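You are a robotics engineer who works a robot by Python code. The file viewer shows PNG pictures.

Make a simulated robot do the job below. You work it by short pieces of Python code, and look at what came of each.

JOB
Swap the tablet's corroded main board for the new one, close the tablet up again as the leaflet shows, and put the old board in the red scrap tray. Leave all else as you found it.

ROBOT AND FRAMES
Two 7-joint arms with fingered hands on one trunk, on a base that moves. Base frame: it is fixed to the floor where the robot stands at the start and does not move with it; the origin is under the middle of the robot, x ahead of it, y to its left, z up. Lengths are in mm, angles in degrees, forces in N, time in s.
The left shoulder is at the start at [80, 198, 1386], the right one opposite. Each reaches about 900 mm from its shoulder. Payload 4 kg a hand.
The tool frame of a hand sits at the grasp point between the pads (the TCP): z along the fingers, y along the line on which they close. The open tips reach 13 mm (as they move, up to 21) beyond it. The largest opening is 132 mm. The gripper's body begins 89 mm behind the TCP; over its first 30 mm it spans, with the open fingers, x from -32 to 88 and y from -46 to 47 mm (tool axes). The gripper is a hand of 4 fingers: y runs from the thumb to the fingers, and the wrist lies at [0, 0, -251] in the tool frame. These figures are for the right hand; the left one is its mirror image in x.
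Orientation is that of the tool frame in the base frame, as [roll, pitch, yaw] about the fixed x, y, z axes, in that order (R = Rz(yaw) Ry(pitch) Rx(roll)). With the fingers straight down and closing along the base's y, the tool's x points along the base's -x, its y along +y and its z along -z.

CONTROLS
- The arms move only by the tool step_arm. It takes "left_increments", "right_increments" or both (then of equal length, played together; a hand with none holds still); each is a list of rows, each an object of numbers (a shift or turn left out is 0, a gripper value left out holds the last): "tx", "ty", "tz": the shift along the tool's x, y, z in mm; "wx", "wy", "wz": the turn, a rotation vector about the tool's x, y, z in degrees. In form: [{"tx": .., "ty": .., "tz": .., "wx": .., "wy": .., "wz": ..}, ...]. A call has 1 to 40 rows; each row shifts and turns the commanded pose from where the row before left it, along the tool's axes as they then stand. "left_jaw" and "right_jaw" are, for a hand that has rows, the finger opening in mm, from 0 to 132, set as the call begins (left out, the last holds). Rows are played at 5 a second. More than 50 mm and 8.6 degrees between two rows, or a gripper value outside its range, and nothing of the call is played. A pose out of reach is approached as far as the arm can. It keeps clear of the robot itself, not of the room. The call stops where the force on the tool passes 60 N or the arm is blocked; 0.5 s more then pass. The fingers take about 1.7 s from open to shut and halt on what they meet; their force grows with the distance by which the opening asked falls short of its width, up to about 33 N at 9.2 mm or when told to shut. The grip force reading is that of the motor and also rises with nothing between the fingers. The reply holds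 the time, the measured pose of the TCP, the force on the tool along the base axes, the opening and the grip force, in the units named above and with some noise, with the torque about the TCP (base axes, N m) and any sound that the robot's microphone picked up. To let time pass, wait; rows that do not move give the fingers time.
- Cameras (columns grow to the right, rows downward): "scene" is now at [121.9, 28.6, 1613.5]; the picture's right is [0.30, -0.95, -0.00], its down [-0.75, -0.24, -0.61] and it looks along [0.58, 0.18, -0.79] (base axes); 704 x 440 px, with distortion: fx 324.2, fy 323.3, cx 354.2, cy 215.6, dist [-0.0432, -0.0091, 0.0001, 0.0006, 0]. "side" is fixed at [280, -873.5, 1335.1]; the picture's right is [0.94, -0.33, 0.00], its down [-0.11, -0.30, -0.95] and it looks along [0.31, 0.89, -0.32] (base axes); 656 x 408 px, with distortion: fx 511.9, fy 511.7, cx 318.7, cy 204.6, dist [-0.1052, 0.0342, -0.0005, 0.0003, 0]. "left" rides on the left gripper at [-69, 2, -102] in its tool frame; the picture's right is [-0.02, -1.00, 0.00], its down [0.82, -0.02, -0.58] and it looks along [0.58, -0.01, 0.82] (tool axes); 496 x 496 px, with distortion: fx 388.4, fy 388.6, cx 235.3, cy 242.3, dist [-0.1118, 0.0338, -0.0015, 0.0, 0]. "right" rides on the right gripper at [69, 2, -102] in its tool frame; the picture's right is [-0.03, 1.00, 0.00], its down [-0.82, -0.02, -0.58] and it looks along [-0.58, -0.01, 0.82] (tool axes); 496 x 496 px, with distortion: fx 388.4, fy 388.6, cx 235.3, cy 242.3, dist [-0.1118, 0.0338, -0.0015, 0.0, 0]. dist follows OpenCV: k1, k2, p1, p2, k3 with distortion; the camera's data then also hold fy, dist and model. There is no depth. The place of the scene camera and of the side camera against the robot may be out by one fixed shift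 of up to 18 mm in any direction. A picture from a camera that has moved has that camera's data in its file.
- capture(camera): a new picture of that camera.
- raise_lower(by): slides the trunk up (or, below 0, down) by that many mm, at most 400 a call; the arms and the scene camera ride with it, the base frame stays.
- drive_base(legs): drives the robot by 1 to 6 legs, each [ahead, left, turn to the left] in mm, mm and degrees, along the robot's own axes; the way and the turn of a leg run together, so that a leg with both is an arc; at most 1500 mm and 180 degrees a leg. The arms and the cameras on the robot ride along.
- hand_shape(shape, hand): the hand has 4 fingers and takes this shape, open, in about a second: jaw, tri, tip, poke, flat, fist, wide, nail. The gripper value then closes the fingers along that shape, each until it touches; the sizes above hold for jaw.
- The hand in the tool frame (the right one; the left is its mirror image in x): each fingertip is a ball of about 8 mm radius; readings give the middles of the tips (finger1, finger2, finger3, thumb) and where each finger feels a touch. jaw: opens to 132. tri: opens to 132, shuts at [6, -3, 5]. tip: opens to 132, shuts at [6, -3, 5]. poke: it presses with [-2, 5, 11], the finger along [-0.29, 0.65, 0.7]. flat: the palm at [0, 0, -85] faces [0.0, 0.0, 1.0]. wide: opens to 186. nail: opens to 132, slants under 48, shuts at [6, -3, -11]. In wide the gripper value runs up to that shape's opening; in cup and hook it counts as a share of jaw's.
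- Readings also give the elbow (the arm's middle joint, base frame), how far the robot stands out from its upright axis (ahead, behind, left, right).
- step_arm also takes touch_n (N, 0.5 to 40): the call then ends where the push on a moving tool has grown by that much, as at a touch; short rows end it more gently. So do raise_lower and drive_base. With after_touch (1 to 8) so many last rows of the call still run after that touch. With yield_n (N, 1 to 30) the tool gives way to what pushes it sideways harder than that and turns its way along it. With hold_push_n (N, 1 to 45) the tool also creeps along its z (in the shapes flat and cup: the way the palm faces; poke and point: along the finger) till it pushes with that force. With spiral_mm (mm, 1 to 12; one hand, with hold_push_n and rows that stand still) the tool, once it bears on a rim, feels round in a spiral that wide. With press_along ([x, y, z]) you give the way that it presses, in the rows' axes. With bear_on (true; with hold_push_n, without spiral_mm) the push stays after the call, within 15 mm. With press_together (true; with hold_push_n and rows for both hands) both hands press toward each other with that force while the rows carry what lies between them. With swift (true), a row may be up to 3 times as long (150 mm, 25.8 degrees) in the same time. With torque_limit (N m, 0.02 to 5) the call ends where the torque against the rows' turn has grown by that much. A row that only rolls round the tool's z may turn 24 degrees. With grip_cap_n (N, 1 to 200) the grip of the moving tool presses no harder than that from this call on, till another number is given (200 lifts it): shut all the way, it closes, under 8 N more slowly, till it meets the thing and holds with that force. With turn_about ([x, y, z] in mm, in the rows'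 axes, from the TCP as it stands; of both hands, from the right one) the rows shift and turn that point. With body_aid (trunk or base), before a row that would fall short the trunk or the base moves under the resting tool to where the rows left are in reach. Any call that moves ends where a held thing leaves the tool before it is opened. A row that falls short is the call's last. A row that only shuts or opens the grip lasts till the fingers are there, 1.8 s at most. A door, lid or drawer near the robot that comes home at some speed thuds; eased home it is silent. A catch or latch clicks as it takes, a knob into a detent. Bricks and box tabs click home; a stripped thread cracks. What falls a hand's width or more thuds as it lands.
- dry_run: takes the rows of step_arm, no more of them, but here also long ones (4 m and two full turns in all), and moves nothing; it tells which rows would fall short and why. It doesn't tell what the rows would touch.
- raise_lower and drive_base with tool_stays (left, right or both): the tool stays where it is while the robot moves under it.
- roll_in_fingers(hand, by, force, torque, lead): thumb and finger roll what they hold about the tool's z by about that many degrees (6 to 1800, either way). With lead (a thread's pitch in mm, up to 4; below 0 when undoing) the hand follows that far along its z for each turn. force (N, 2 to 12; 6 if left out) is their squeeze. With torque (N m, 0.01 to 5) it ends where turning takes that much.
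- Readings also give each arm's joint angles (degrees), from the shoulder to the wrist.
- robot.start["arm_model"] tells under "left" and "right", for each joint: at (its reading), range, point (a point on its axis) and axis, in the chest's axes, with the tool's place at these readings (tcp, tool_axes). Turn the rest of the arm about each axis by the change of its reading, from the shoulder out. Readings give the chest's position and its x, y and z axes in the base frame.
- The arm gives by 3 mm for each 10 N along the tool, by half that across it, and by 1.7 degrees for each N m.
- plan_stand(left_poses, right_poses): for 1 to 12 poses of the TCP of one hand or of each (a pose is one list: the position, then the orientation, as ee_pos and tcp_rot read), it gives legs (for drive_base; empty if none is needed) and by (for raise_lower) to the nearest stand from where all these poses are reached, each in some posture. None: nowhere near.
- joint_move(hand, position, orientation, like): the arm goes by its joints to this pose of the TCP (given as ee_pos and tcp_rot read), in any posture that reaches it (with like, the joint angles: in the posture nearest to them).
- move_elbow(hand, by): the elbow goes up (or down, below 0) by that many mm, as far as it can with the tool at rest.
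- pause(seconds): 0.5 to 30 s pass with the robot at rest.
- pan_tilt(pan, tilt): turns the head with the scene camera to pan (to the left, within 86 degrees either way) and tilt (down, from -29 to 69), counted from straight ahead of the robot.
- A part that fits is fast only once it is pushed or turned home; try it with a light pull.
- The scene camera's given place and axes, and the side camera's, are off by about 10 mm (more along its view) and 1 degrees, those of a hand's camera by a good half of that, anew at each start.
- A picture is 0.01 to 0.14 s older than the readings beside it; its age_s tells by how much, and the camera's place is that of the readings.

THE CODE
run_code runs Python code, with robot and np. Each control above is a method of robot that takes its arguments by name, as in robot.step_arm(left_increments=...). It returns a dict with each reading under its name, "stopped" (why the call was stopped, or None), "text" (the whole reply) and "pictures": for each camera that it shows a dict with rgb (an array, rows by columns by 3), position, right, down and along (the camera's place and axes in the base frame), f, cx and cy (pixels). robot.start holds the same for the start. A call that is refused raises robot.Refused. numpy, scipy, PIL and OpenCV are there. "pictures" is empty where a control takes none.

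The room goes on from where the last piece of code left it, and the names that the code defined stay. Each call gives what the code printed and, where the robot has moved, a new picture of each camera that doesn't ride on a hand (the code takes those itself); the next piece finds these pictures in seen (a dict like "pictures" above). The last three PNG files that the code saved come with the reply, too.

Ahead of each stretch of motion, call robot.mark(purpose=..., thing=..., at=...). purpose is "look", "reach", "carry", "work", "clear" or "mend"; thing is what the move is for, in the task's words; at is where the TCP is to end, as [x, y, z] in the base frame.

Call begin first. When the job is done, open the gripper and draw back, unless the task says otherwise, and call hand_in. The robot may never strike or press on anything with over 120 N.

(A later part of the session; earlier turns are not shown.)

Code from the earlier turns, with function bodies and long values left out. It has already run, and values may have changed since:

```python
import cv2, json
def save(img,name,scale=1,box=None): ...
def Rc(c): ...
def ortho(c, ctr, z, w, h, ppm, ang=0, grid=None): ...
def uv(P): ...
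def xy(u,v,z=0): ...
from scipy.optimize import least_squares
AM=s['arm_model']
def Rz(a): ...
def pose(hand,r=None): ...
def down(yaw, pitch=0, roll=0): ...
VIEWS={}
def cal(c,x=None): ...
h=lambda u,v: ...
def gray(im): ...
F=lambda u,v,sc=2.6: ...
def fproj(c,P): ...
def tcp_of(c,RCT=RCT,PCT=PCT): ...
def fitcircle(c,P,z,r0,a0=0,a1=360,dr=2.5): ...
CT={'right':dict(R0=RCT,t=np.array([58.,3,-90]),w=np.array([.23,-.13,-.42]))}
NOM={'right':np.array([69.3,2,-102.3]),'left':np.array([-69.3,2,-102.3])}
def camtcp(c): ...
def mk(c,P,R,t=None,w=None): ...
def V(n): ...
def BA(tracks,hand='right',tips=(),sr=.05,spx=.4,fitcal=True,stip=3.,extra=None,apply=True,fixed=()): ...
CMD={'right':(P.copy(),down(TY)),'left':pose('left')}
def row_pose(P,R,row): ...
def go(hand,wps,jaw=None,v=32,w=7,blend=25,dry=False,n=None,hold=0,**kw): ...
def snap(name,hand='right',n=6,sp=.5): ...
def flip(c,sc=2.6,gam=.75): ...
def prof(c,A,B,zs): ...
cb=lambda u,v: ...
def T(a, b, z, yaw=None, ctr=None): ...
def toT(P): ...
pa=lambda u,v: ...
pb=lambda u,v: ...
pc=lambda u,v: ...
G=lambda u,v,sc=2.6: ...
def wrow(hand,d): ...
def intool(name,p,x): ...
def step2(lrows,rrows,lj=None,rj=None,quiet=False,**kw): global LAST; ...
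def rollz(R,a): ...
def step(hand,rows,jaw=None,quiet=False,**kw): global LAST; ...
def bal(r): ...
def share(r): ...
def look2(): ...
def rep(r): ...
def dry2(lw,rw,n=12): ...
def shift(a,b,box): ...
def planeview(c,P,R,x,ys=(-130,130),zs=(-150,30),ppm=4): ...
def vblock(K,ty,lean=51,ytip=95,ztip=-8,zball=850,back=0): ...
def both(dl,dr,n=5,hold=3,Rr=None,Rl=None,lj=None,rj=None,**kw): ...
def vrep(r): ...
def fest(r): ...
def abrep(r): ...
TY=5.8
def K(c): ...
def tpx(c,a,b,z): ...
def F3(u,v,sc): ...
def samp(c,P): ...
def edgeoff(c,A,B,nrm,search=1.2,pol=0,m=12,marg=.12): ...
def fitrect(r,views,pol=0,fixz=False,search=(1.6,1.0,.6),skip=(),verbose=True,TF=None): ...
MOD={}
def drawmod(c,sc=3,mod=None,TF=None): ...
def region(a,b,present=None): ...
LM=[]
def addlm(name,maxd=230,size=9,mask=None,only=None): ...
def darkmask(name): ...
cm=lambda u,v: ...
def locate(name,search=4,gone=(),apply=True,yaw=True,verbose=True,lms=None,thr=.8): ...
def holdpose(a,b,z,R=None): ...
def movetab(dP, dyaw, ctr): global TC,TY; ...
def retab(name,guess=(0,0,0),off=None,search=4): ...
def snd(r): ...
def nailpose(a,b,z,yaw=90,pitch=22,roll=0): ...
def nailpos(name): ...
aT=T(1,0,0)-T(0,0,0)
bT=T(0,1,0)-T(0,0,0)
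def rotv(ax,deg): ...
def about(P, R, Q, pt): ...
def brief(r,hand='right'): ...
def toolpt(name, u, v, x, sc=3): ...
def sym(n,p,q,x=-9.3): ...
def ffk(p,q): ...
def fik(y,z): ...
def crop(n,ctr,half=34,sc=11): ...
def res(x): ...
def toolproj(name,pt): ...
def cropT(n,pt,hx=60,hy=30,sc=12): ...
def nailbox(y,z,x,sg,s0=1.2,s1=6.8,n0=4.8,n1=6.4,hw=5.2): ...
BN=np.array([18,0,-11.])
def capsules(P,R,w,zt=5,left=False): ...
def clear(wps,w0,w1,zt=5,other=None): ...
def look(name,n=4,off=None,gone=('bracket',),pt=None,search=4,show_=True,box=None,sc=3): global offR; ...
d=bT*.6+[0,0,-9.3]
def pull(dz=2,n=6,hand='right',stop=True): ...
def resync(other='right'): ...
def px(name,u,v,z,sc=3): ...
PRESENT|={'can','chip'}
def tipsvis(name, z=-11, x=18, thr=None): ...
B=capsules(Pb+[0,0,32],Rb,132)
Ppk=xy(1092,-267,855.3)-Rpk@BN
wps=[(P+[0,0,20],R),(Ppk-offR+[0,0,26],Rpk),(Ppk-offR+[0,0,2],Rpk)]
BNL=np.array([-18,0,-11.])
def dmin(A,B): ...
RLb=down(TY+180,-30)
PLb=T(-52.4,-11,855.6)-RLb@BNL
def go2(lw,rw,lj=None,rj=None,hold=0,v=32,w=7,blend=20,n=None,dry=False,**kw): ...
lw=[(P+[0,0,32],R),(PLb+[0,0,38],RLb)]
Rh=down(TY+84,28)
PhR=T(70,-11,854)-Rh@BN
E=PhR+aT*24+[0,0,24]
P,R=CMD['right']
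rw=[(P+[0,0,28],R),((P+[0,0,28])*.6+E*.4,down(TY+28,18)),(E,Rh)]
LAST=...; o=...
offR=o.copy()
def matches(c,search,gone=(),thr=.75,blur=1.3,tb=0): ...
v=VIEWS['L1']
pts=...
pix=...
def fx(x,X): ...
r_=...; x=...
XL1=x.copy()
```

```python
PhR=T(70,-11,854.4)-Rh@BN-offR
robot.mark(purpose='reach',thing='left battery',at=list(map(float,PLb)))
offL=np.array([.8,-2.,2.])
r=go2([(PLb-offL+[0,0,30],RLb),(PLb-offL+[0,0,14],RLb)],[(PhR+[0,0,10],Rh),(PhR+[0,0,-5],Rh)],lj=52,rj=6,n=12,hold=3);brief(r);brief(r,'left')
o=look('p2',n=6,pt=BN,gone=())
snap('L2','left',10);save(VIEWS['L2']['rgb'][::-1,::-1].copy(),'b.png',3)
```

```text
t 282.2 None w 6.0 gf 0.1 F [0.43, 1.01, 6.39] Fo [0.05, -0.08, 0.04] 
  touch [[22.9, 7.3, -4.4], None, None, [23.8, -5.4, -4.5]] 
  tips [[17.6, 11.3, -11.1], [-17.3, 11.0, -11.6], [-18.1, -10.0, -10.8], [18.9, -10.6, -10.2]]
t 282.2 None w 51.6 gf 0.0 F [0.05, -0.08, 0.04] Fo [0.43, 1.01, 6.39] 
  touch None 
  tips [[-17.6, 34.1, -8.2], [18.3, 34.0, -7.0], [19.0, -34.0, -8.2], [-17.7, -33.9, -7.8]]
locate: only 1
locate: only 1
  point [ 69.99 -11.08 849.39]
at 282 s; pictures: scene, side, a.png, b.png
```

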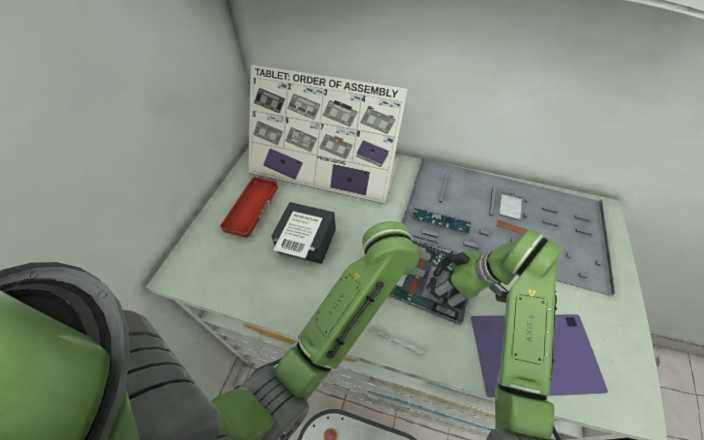

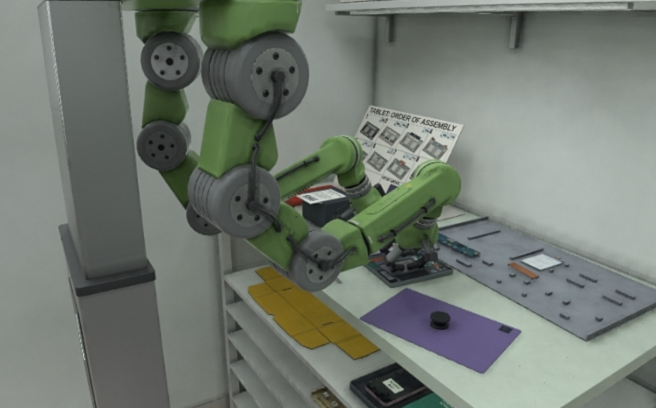

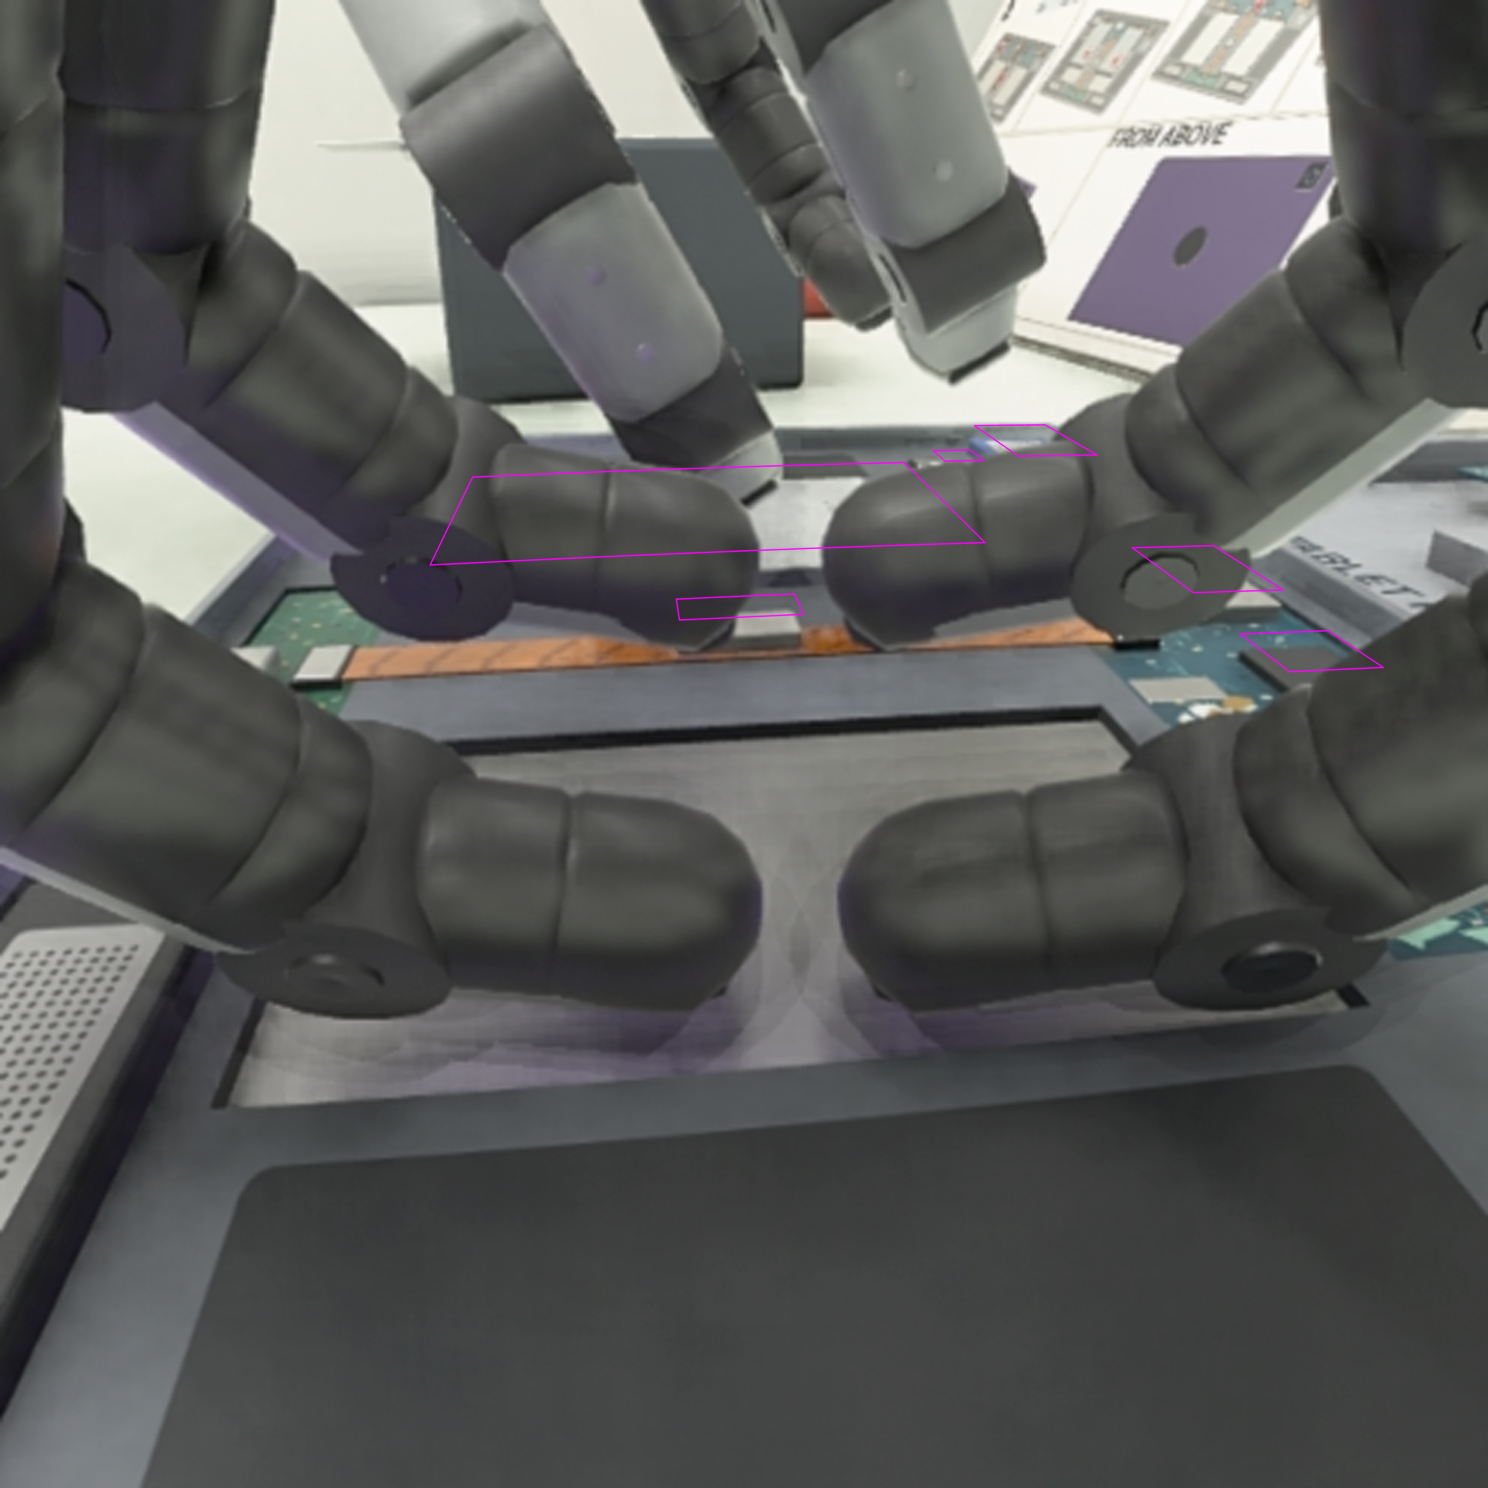

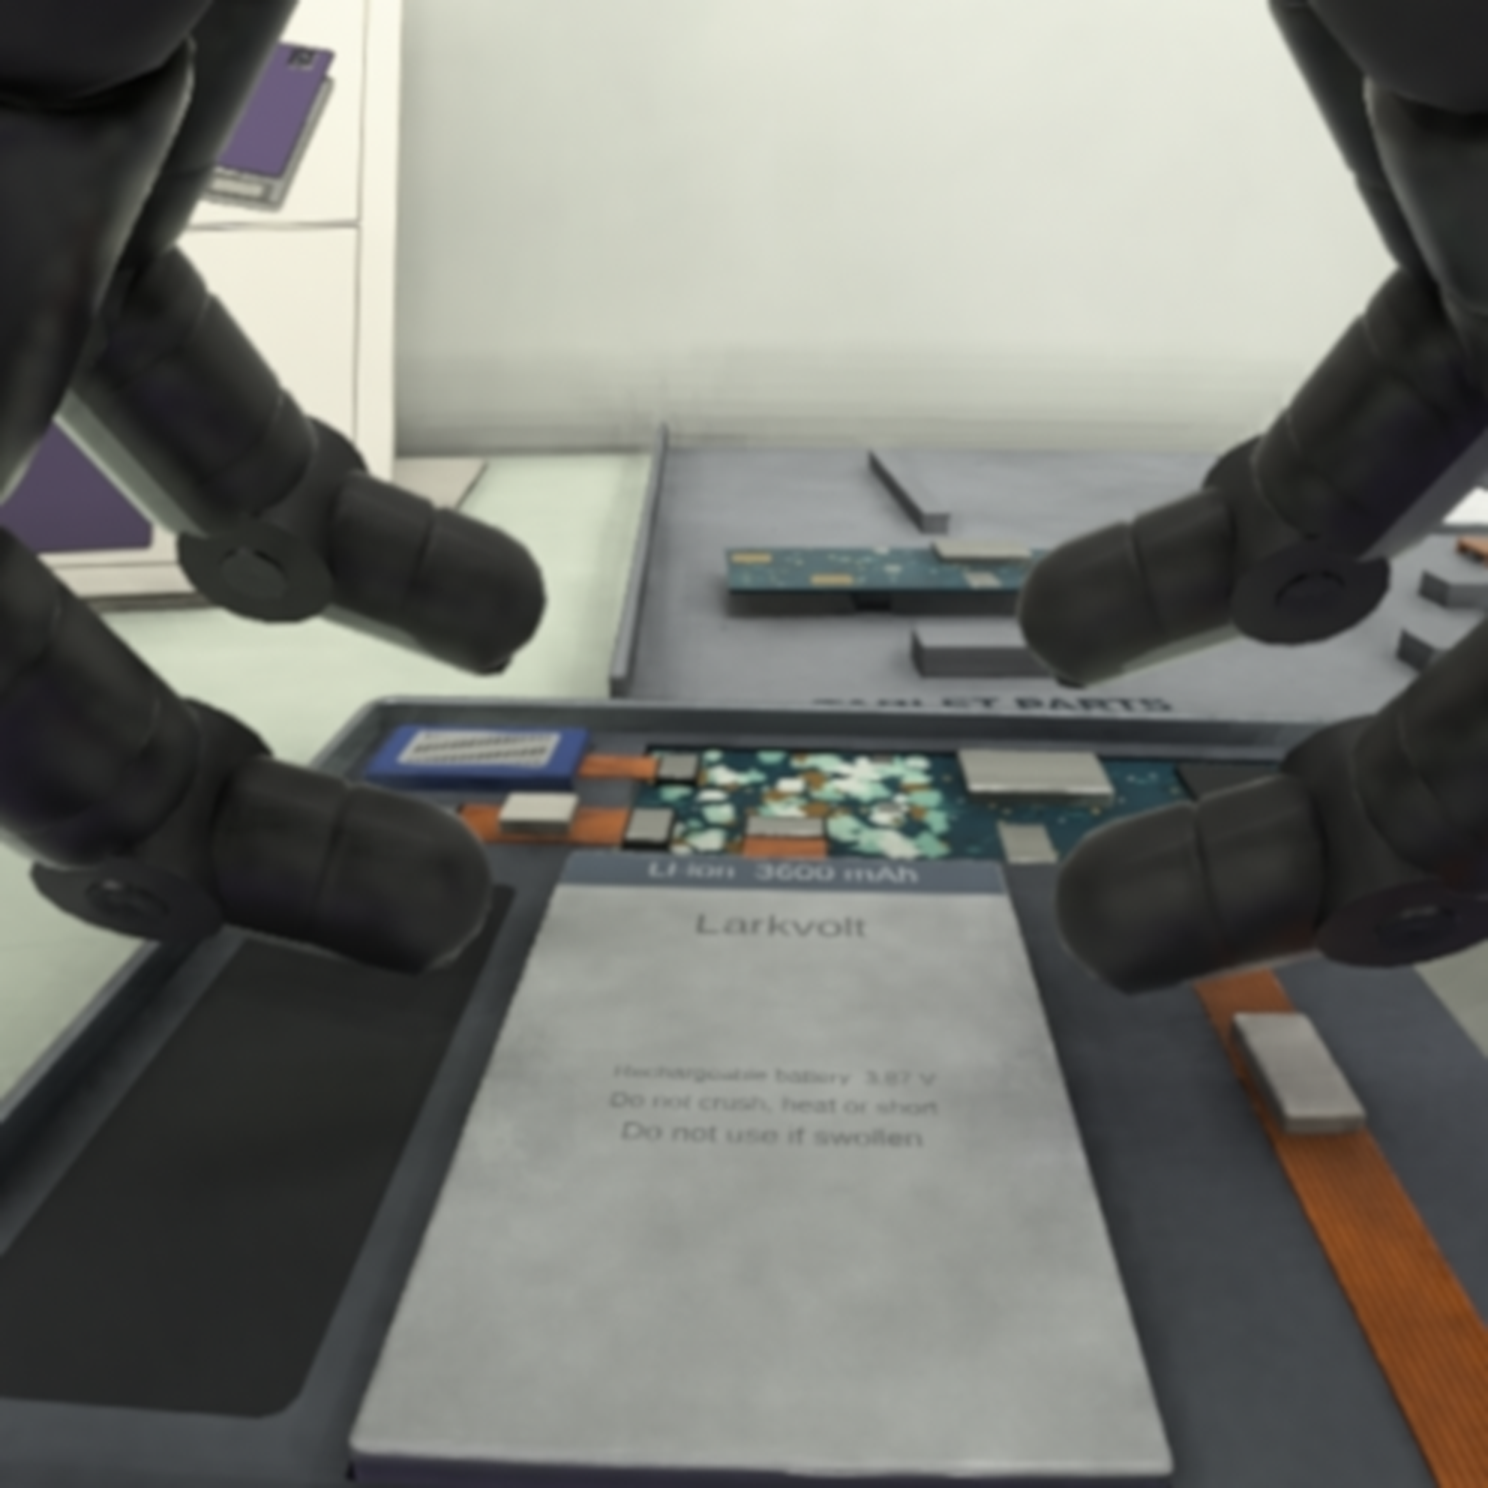

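```python
def ray(hand,p,t,w,sc=3):
    c=mk(VIEWS['L2' if hand=='left' else 'n1'],np.zeros(3),np.eye(3),t=t,w=w)
    u,v=495-((np.array(p,float)+.5)/sc-.5)
    Km=np.array([[c['f'],0,c['cx']],[0,c['fy'],c['cy']],[0,0,1]]);q=cv2.undistortPoints(np.array([[[u,v]]]),Km,np.array(c['dist'],float))[0,0]
    d=Rc(c)@np.r_[q,1];return d/np.linalg.norm(d)
def off_(X,o,d):e=X-o;return e-d*(e@d)
dipR=[((177,565),(-18,1)),((1404,558),(-18,-1)),((30,957),(18,1))]
ballR=[((520,580),(-18,1)),((1063,578),(-18,-1)),((473,925),(18,1)),((1134,913),(18,-1))]
dipL=[((254,570),(18,-1)),((1312,590),(18,1)),((128,905),(-18,-1)),((1410,922),(-18,1))]
ballL=[((545,603),(18,-1)),((1017,612),(18,1)),((491,893),(-18,-1)),((1056,908),(-18,1))]
wL=np.array([.05,-.1,-.05])
def res(x):
    tL=x[:3];dy,dz,dx,Rb_=x[3:7];o=[]
    for hand,t,w,dip,ball,m in(('right',CT['right']['t'],CT['right']['w'],dipR,ballR,1),('left',tL,wL,dipL,ballL,-1)):
        for p,(X,sg) in dip:o+=list(off_(np.array([X+m*dx,sg*dy,dz]),t,ray(hand,p,t,w)))
        for p,(X,sg) in ball:o.append(np.linalg.norm(off_(np.array([X,sg*34,-8.]),t,ray(hand,p,t,w)))-Rb_)
    return np.array(o)
r_=least_squares(res,[-69,2,-102,52,-22,8.7,8]);print(np.round(r_.x,2),np.round(r_.fun,2),fik(34,-8)[0][2]);print(np.sqrt(np.diag(np.linalg.inv(r_.jac.T@r_.jac)))*.2)
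CT['left']['t']=r_.x[:3].copy();CT['left']['w']=wL
def lookL(name,n=8,pt=None,gone=(),off=None,box=None,show_=True,new=True):
    if new:snap(name,'left',n)
    v=VIEWS[name];x=np.r_[offL if off is None else off,0.];R0=camtcp(v)[1]
    fx=lambda x,X:fproj(mk(v,v['P0']+x[:3],Rz(x[3])@R0),X)
    for sr in(4,1.8,1.3):
        X,p=matches(mk(v,v['P0']+x[:3],Rz(x[3])@R0),sr,gone=gone,blur=.8,tb=1.2)
        if len(X)<4:print('few',len(X));break
        r_=least_squares(lambda x:np.r_[(fx(x,X)-p).ravel(),x[3]*.3],x,loss='soft_l1');r_=least_squares(lambda x:np.r_[(fx(x,X)-p).ravel(),x[3]*.3],r_.x,loss='cauchy',f_scale=.5);x=r_.x
    v['P']=v['P0']+x[:3];v['R']=Rz(x[3])@R0
    if len(X)>=4:
        e=np.linalg.norm(fx(x,X)-p,axis=1);print('lookL',name,len(X),(e<1).sum(),'med %.2f'%np.median(e),'vis-cmd',np.round(x,2),'sd',np.round(np.sqrt(np.diag(np.linalg.inv(r_.jac.T@r_.jac)))*.4,2))
    if pt is not None:print('  point',np.round(toT(v['P']+v['R']@pt),2))
    if show_:save(drawL(V(name)),'b.png',1,box)
    return x[:3].copy()
def drawL(c,mod=None,TF=None):
    c=dict(c);c['hand']='right';return drawmod(c,3,mod or {k:m for k,m in MOD.items() if k in PRESENT or k=='rim'},TF)
oL=lookL('L1',new=False,off=XL1[:3]-VIEWS['L1']['R']@(CT['left']['t']-NOM['left']),show_=False)
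offL=oL;oL=lookL('L2',new=False,pt=BNL)
```

```text
[ -69.64    2.17 -103.03   51.56  -22.41    9.57    7.58] [ 0.02 -0.13  0.11 -0.29 -0.04 -0.32  0.3  -0.06  0.19  0.07 -0.08  0.05
 -0.19 -0.16  0.    0.16 -0.1  -0.19  0.22  0.65 -0.02 -0.34 -0.35  0.33
 -0.02  0.05  0.17  0.09 -0.16] [ 51.6  -22.35]
[0.21 0.08 0.24 0.27 0.38 0.31 0.08]
lookL L1 54 50 med 0.33 vis-cmd [ 1.1  -1.95  2.96  0.02] sd [0.11 0.05 0.08 0.04]
lookL L2 29 26 med 0.28 vis-cmd [ 0.35 -1.47  3.17  0.17] sd [0.25 0.07 0.17 0.08]
  point [-52.86 -11.41 870.76]
at 282 s; pictures: b.png
```

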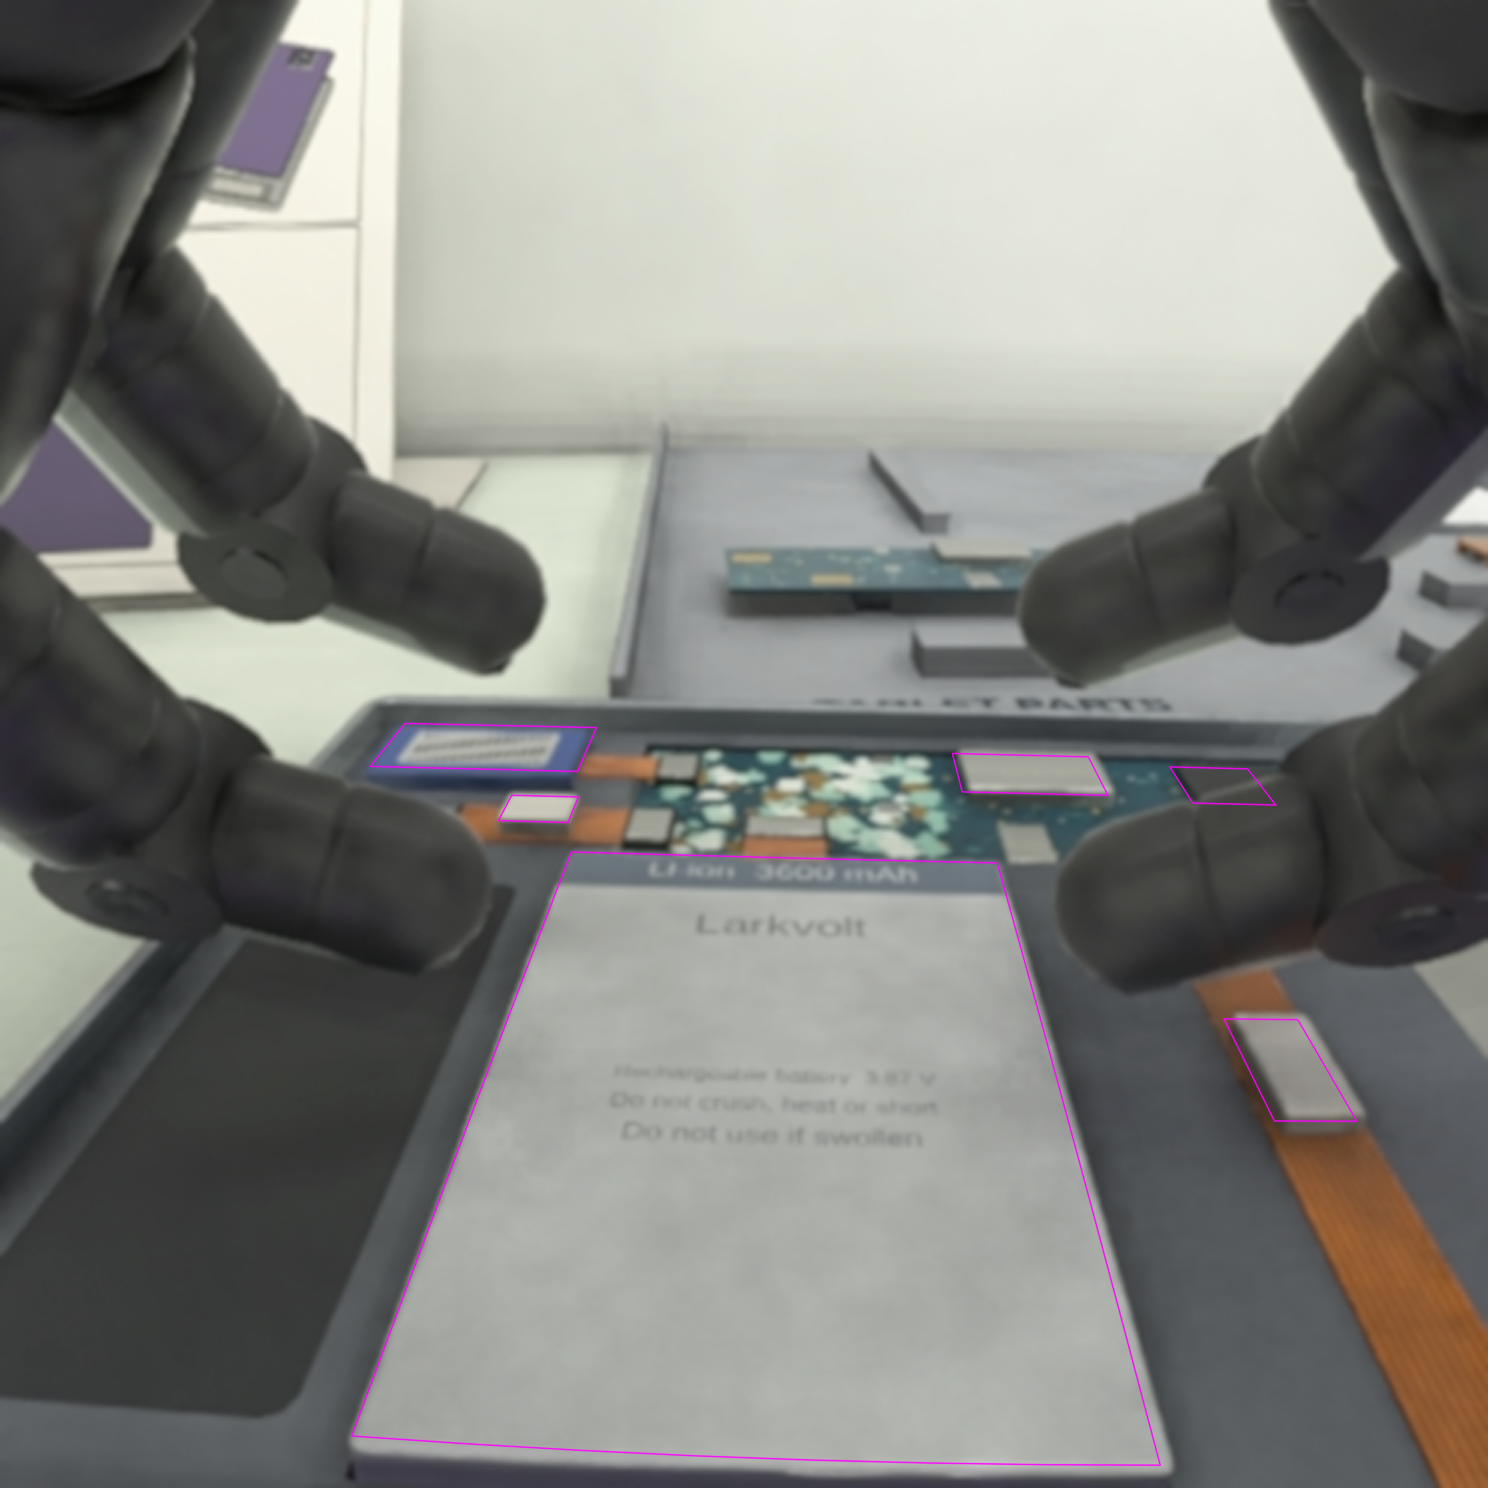

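```python
offL=oL.copy()
r=both(aT*.65+bT*.3+[0,0,-13.4],[0,0,-7],n=8,hold=3,lj=50.2,quiet=True);brief(r,'left');brief(r)
oL=lookL('L3',pt=BNL,box=(0,600,1488,1488))
```

```text
t 284.9 None w 50.1 gf 0.0 F [0.13, -0.1, 1.19] Fo [-2.56, 0.28, 19.74] 
  touch [[-23.0, 29.0, -1.1], None, None, None] 
  tips [[-17.5, 32.9, -9.6], [18.2, 32.0, -8.4], [18.4, -32.9, -9.2], [-18.6, -33.1, -9.1]]
t 284.9 None w 6.0 gf 0.2 F [-2.56, 0.28, 19.74] Fo [0.13, -0.1, 1.19] 
  touch [[22.2, 9.6, -4.2], None, None, [22.6, -5.0, -4.3]] 
  tips [[17.8, 9.7, -10.4], [-17.3, 11.0, -11.6], [-17.6, -11.0, -10.5], [18.9, -10.6, -10.2]]
lookL L3 30 23 med 0.39 vis-cmd [-1.79 -1.59  3.7   0.18] sd [0.28 0.07 0.16 0.08]
  point [-52.25 -13.24 857.91]
at 285 s; pictures: scene, side, b.png
```

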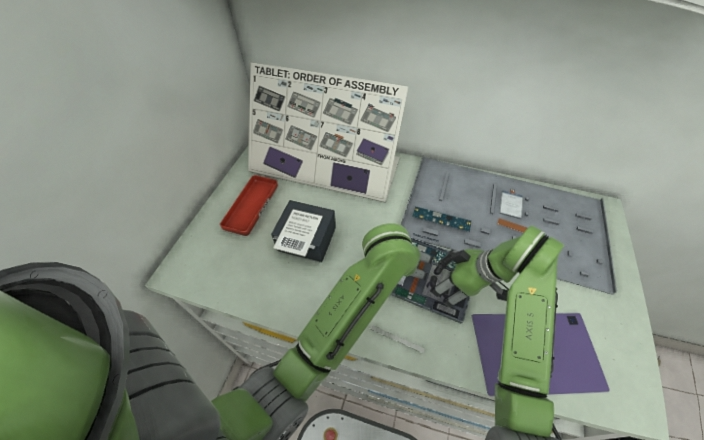

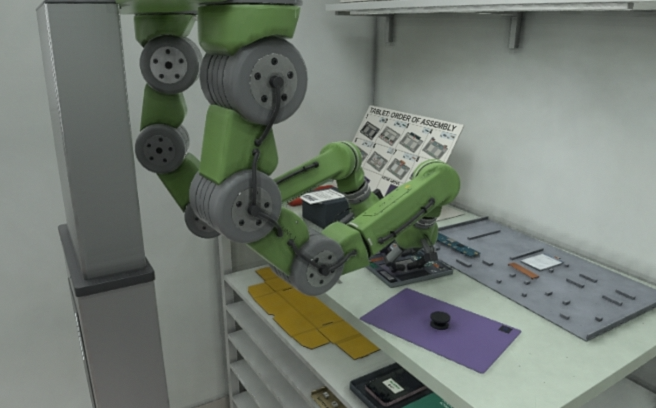

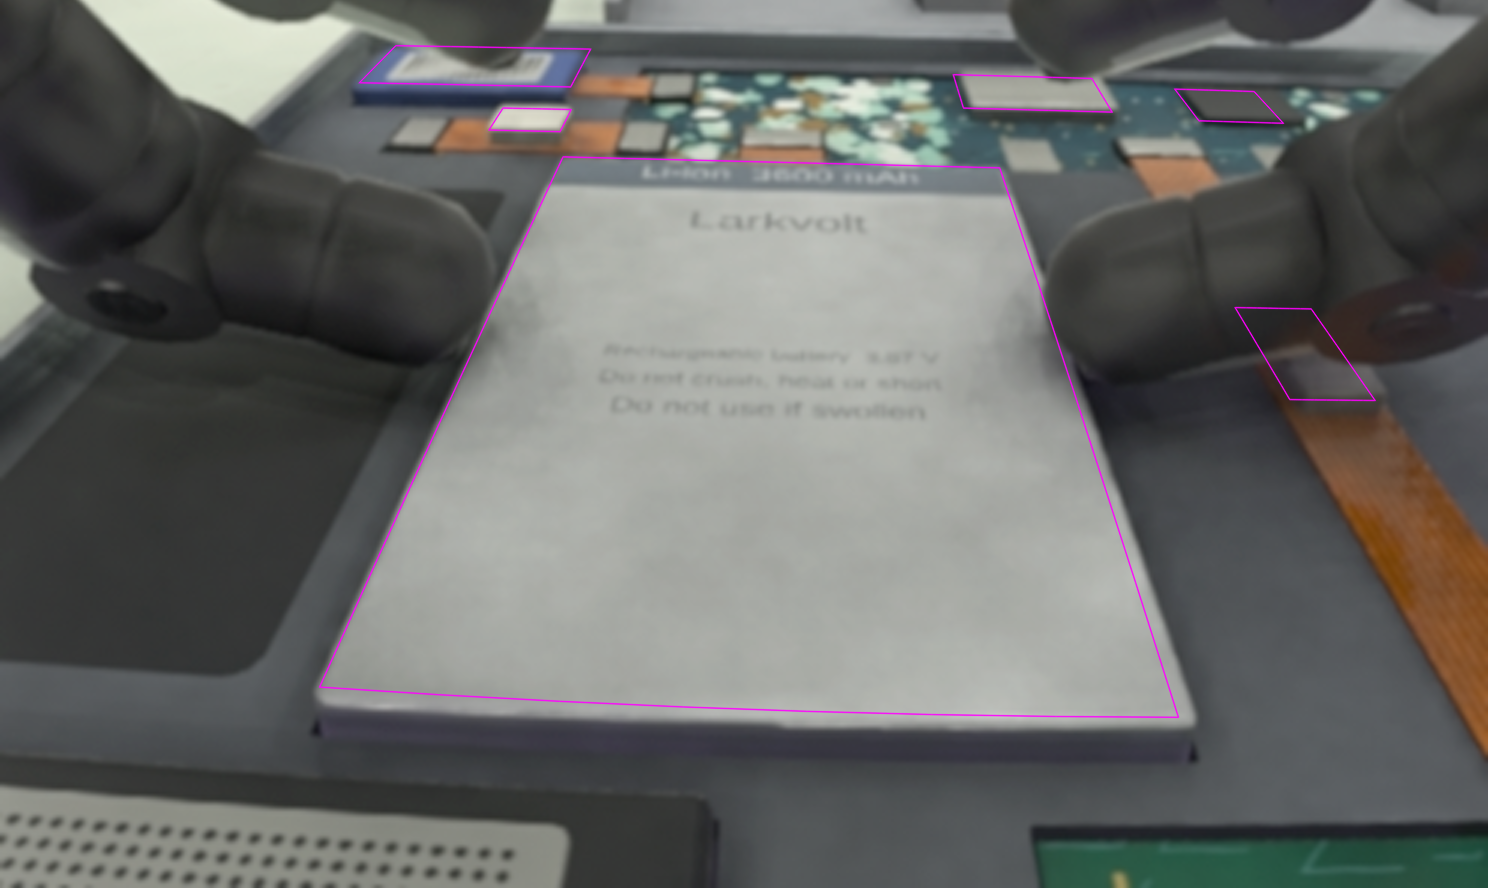

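```python
P,R=CMD['left']
r=go('left',[(P+[0,0,-1.9]+bT*.6,R)],n=1,hold=2,quiet=True);brief(r,'left')
r=step('left',[{'tz':0.}]*10,jaw=30,grip_cap_n=20,quiet=True);brief(r,'left')
oL=lookL('L4',pt=BNL,box=(0,600,1488,1488))
```

```text
t 285.9 None w 50.1 gf 0.0 F [-0.8, 0.13, 3.99] Fo [-1.2, 0.79, 19.71] 
  touch [[-22.4, 28.5, -1.4], None, None, [-21.8, -27.8, -2.9]] 
  tips [[-17.5, 32.9, -9.6], [18.2, 32.0, -8.4], [18.4, -32.9, -9.2], [-18.6, -33.1, -9.1]]
t 288.4 None w 40.2 gf 20.0 F [-0.13, 0.87, 3.47] Fo [-1.03, 0.5, 19.68] 
  touch [[-19.7, 27.9, -1.9], None, None, [-19.2, -28.3, -2.7]] 
  tips [[-17.8, 32.8, -9.4], [18.7, 10.4, -18.1], [17.8, -10.9, -17.6], [-18.1, -31.6, -9.1]]
lookL L4 29 24 med 0.39 vis-cmd [-1.52 -1.1   4.63 -0.15] sd [0.27 0.08 0.15 0.1 ]
  point [-52.66 -12.35 856.92]
at 288 s; pictures: scene, side, b.png
```

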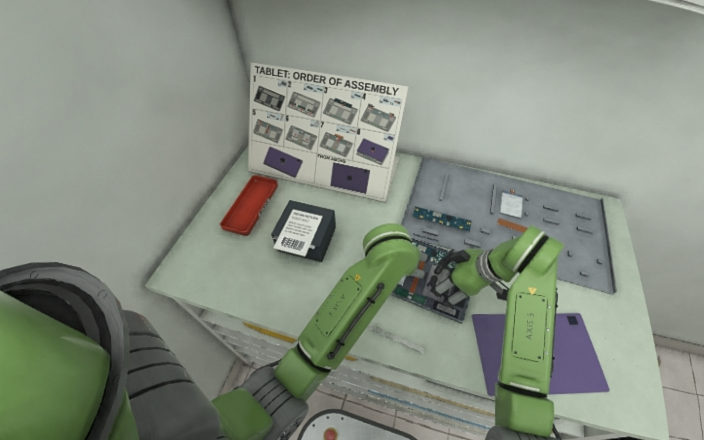

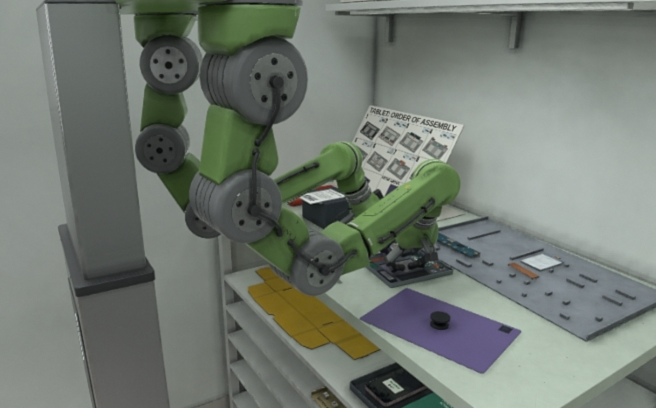

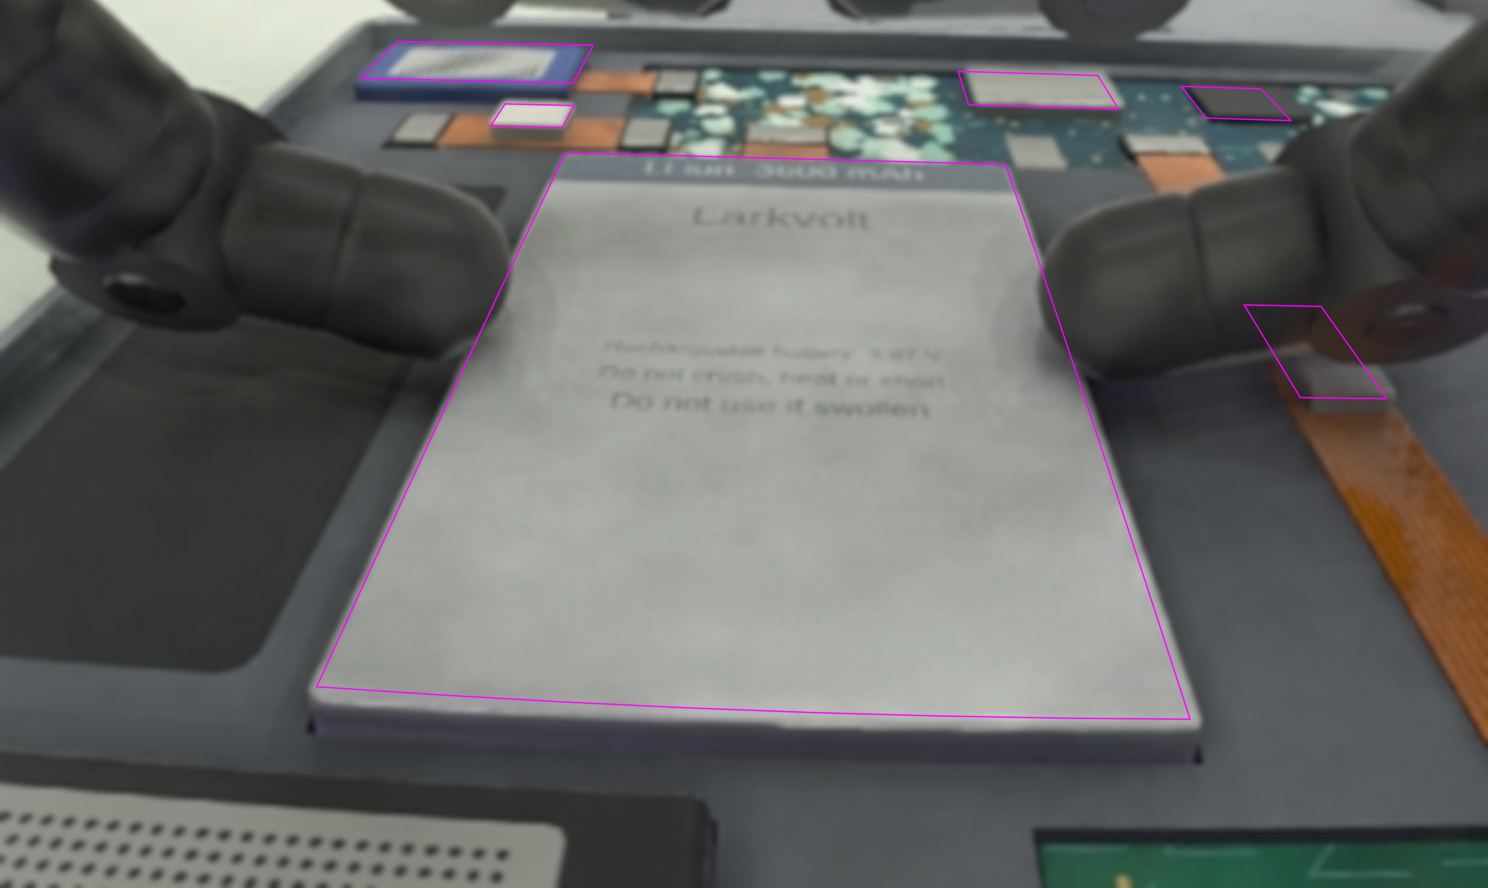

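```python
robot.mark(purpose='work',thing='left battery',at=list(map(float,CMD['left'][0]+[0,0,10])))
r=both([0,0,3],[0,0,-2],n=2,hold=2,quiet=True);brief(r,'left')
r=pull(2.5,4,'left')
oL=lookL('L5',pt=BNL,gone=('batL',),box=(0,600,1488,1488))
```

```text
t 289.7 None w 39.6 gf 19.6 F [-0.88, 0.81, -1.39] Fo [1.11, 1.9, 19.98] 
  touch [[-21.6, 29.0, -2.7], None, None, [-22.8, -27.2, -1.9]] 
  tips [[-17.8, 32.8, -9.4], [17.7, 9.3, -17.7], [18.3, -10.3, -17.4], [-19.0, -30.9, -9.3]]
  z+2.5 t 290.7 None w 40.0 gf 19.8 F [-2.55, 0.72, -6.62] Fo [1.02, 0.03, 16.89] 
  touch [[-22.1, 28.1, -2.4], None, None, [-23.1, -27.8, -2.0]] 
  tips [[-17.8, 32.8, -9.4], [17.7, 9.3, -17.7], [18.3, -10.3, -17.4], [-19.2, -32.2, -9.9]]
  z+5.0 t 291.8 None w 42.8 gf 18.9 F [-0.12, 0.07, -0.52] Fo [1.17, 0.8, 17.49] 
  touch [[-19.6, 28.6, -2.5], None, None, [-19.6, -27.3, -2.4]] 
  tips [[-17.8, 32.8, -9.4], [17.7, 17.1, -15.7], [17.6, -17.7, -14.8], [-17.8, -30.6, -9.3]]
  >> heard: pop
lookL L5 9 9 med 0.41 vis-cmd [-0.7  -3.76  3.48  2.26] sd [0.66 0.43 0.32 0.42]
  point [-49.21 -11.72 863.76]
at 292 s; pictures: scene, side, b.png
```

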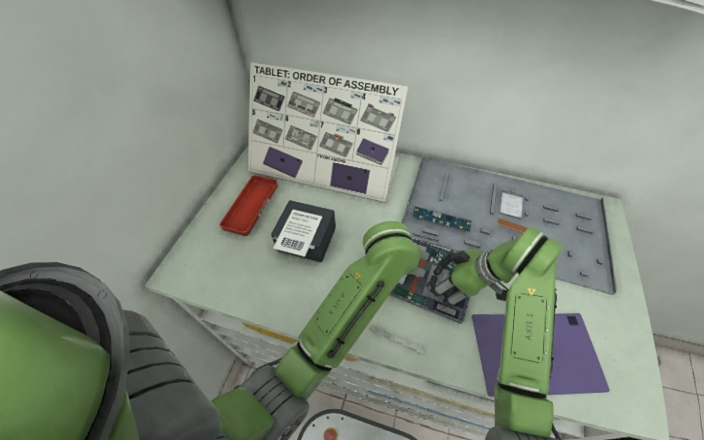

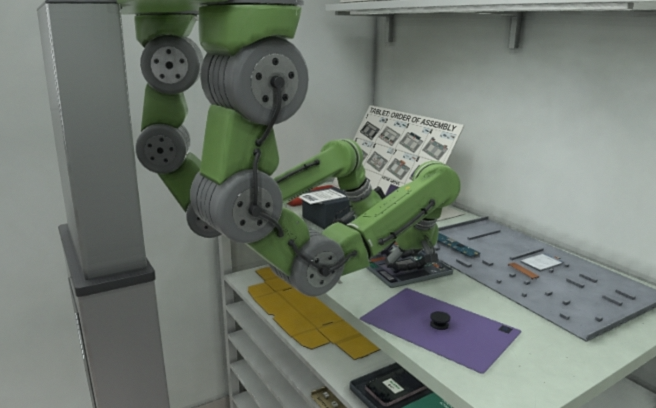

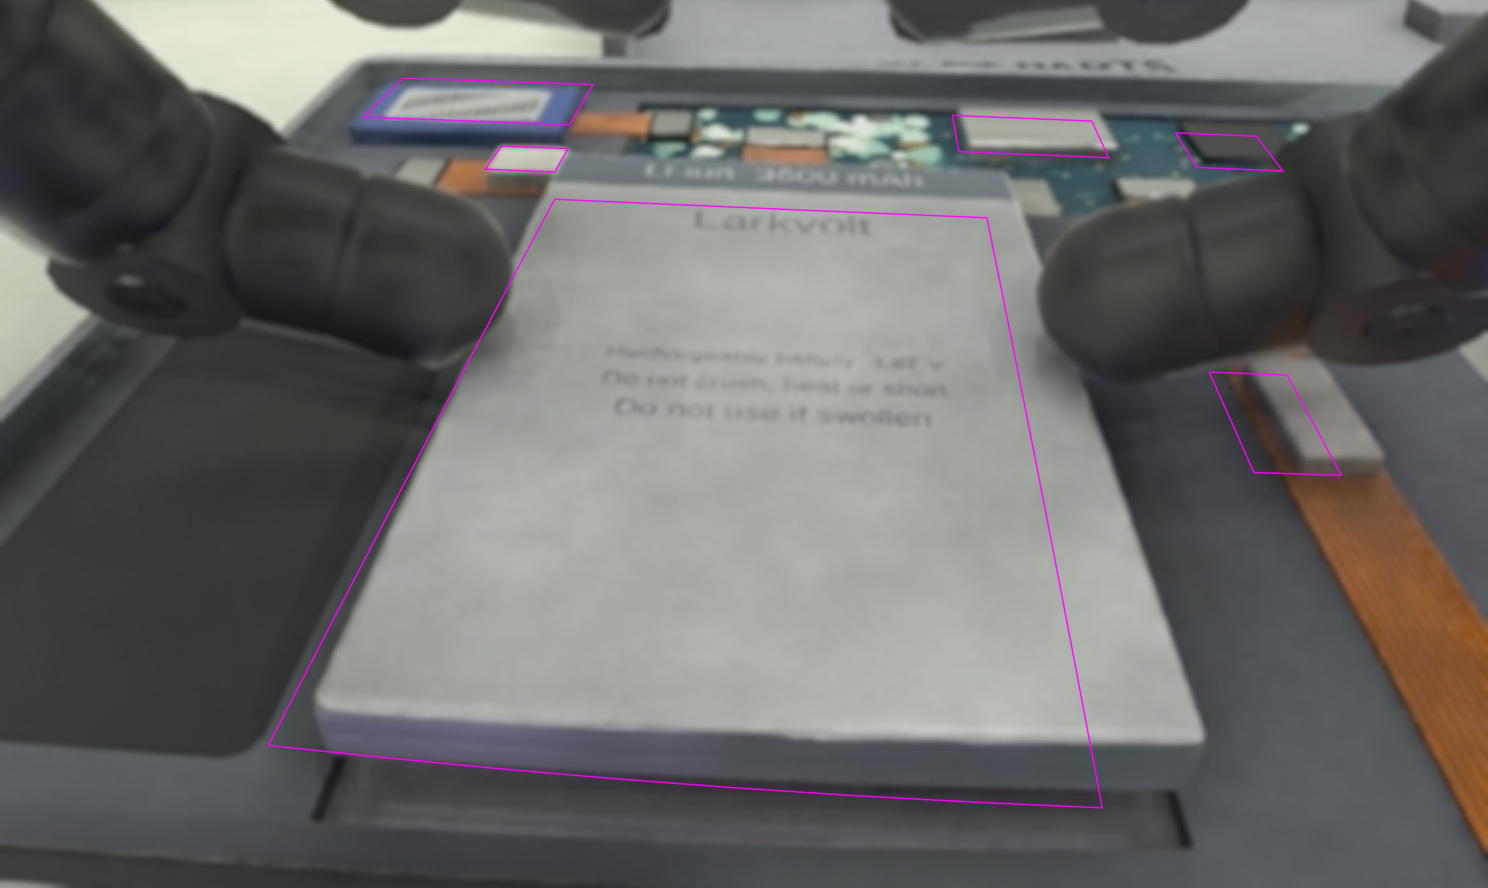

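```python
PRESENT.discard('batL')
for lab,p in [('leaflet',(397,701)),('leaflet',(250,706)),('mat',(602,832))]:print(lab,np.round(uv(px('L1',*p,840.9)),1))
offL=np.array([0,-1.4,2.6])
P,R=CMD['left']
Ppk=xy(915,97,853.6)-R@BNL
wps=[(P+[0,0,20],R),(Ppk-offL+[0,0,24],R),(Ppk-offL+[0,0,2.5],R)]
B=capsules(Ppk,R,50,-10,True);U=np.array([uv(b[:3]) for b in B]);d=np.linalg.norm(np.maximum(0,np.maximum(np.array([733,160,800])-U,U-np.array([874,270,918]))),axis=1)-B[:,3];print('printer clearance',d.min())
robot.mark(purpose='carry',thing='left battery',at=list(map(float,Ppk)))
if d.min()>8 and go('left',wps,v=25,dry=True):
    r=go('left',wps,v=25,blend=15,hold=2,quiet=True);brief(r,'left')
    snap('L6','left',4);VIEWS['L6']['P']+=offL;save(VIEWS['L6']['rgb'][::-1,::-1].copy(),'b.png',2)
```

```text
Traceback (most recent call last):
  File "code166", line 2, in <module>
    for lab,p in [('leaflet',(397,701)),('leaflet',(250,706)),('mat',(602,832))]:print(lab,np.round(uv(px('L1',*p,840.9)),1))
                                                                                                       ~~^^^^^^^^^^^^^^^
  File "code134", line 2, in px
    return onz(V(name),495-((u+.5)/sc-.5),495-((v+.5)/sc-.5),z)
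  File "code2", line 11, in onz
    o,d=ray(c,u,v); return o+d*(z-o[2])/d[2]
        ~~~^^^^^^^
TypeError: ray() missing 1 required positional argument: 'w'
at 292 s; pictures: none, as the robot has not moved
```

```python
def ray(c,u,v):
    Km=np.array([[c['f'],0,c['cx']],[0,c['fy'],c['cy']],[0,0,1]]);q=cv2.undistortPointsIter(np.array([[[u,v]]],float),Km,np.array(c['dist'],float),None,None,(3,30,1e-9))[0,0]
    d=Rc(c)@np.r_[q,1];return np.array(c['position'],float),d/np.linalg.norm(d)
print(np.round(uv(px('k1',699,611,844.6)),1))
for lab,p in [('leaflet',(397,701)),('leaflet',(250,706)),('mat',(602,832))]:print(lab,np.round(uv(px('L1',*p,840.9)),1))
offL=np.array([0,-1.4,2.6])
P,R=CMD['left']
Ppk=xy(915,97,853.6)-R@BNL
wps=[(P+[0,0,20],R),(Ppk-offL+[0,0,24],R),(Ppk-offL+[0,0,2.5],R)]
def prclear(P,R,w,zt):
    B=capsules(P,R,w,zt,True);U=np.array([uv(b[:3]) for b in B]);return (np.linalg.norm(np.maximum(0,np.maximum(np.array([733,160,800])-U,U-np.array([874,270,918]))),axis=1)-B[:,3]).min()
d=prclear(Ppk,R,50,-10);print('printer clearance',d)
robot.mark(purpose='carry',thing='left battery',at=list(map(float,Ppk)))
if d>8 and go('left',wps,v=25,dry=True):
    r=go('left',wps,v=25,blend=15,hold=2,quiet=True);brief(r,'left')
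    snap('L6','left',4);VIEWS['L6']['P']+=offL;save(VIEWS['L6']['rgb'][::-1,::-1].copy(),'b.png',2)
```

```text
[1048.9  -74.4  844.6]
leaflet [997.8  64.7 840.9]
leaflet [997.3 101.7 840.9]
mat [924.7  10.1 840.9]
printer clearance 12.634272019995187
10 rows: every row is in reach
t 294.4 None w 40.7 gf 19.5 F [-0.05, -0.3, -0.54] Fo [1.72, -0.41, 17.41] 
  touch [[-19.6, 28.9, -1.4], None, None, [-21.5, -27.1, -1.9]] 
  tips [[-17.7, 31.5, -9.1], [18.0, 9.9, -17.4], [18.7, -11.7, -17.7], [-17.8, -30.6, -9.3]]
at 294 s; pictures: scene, side, b.png
```

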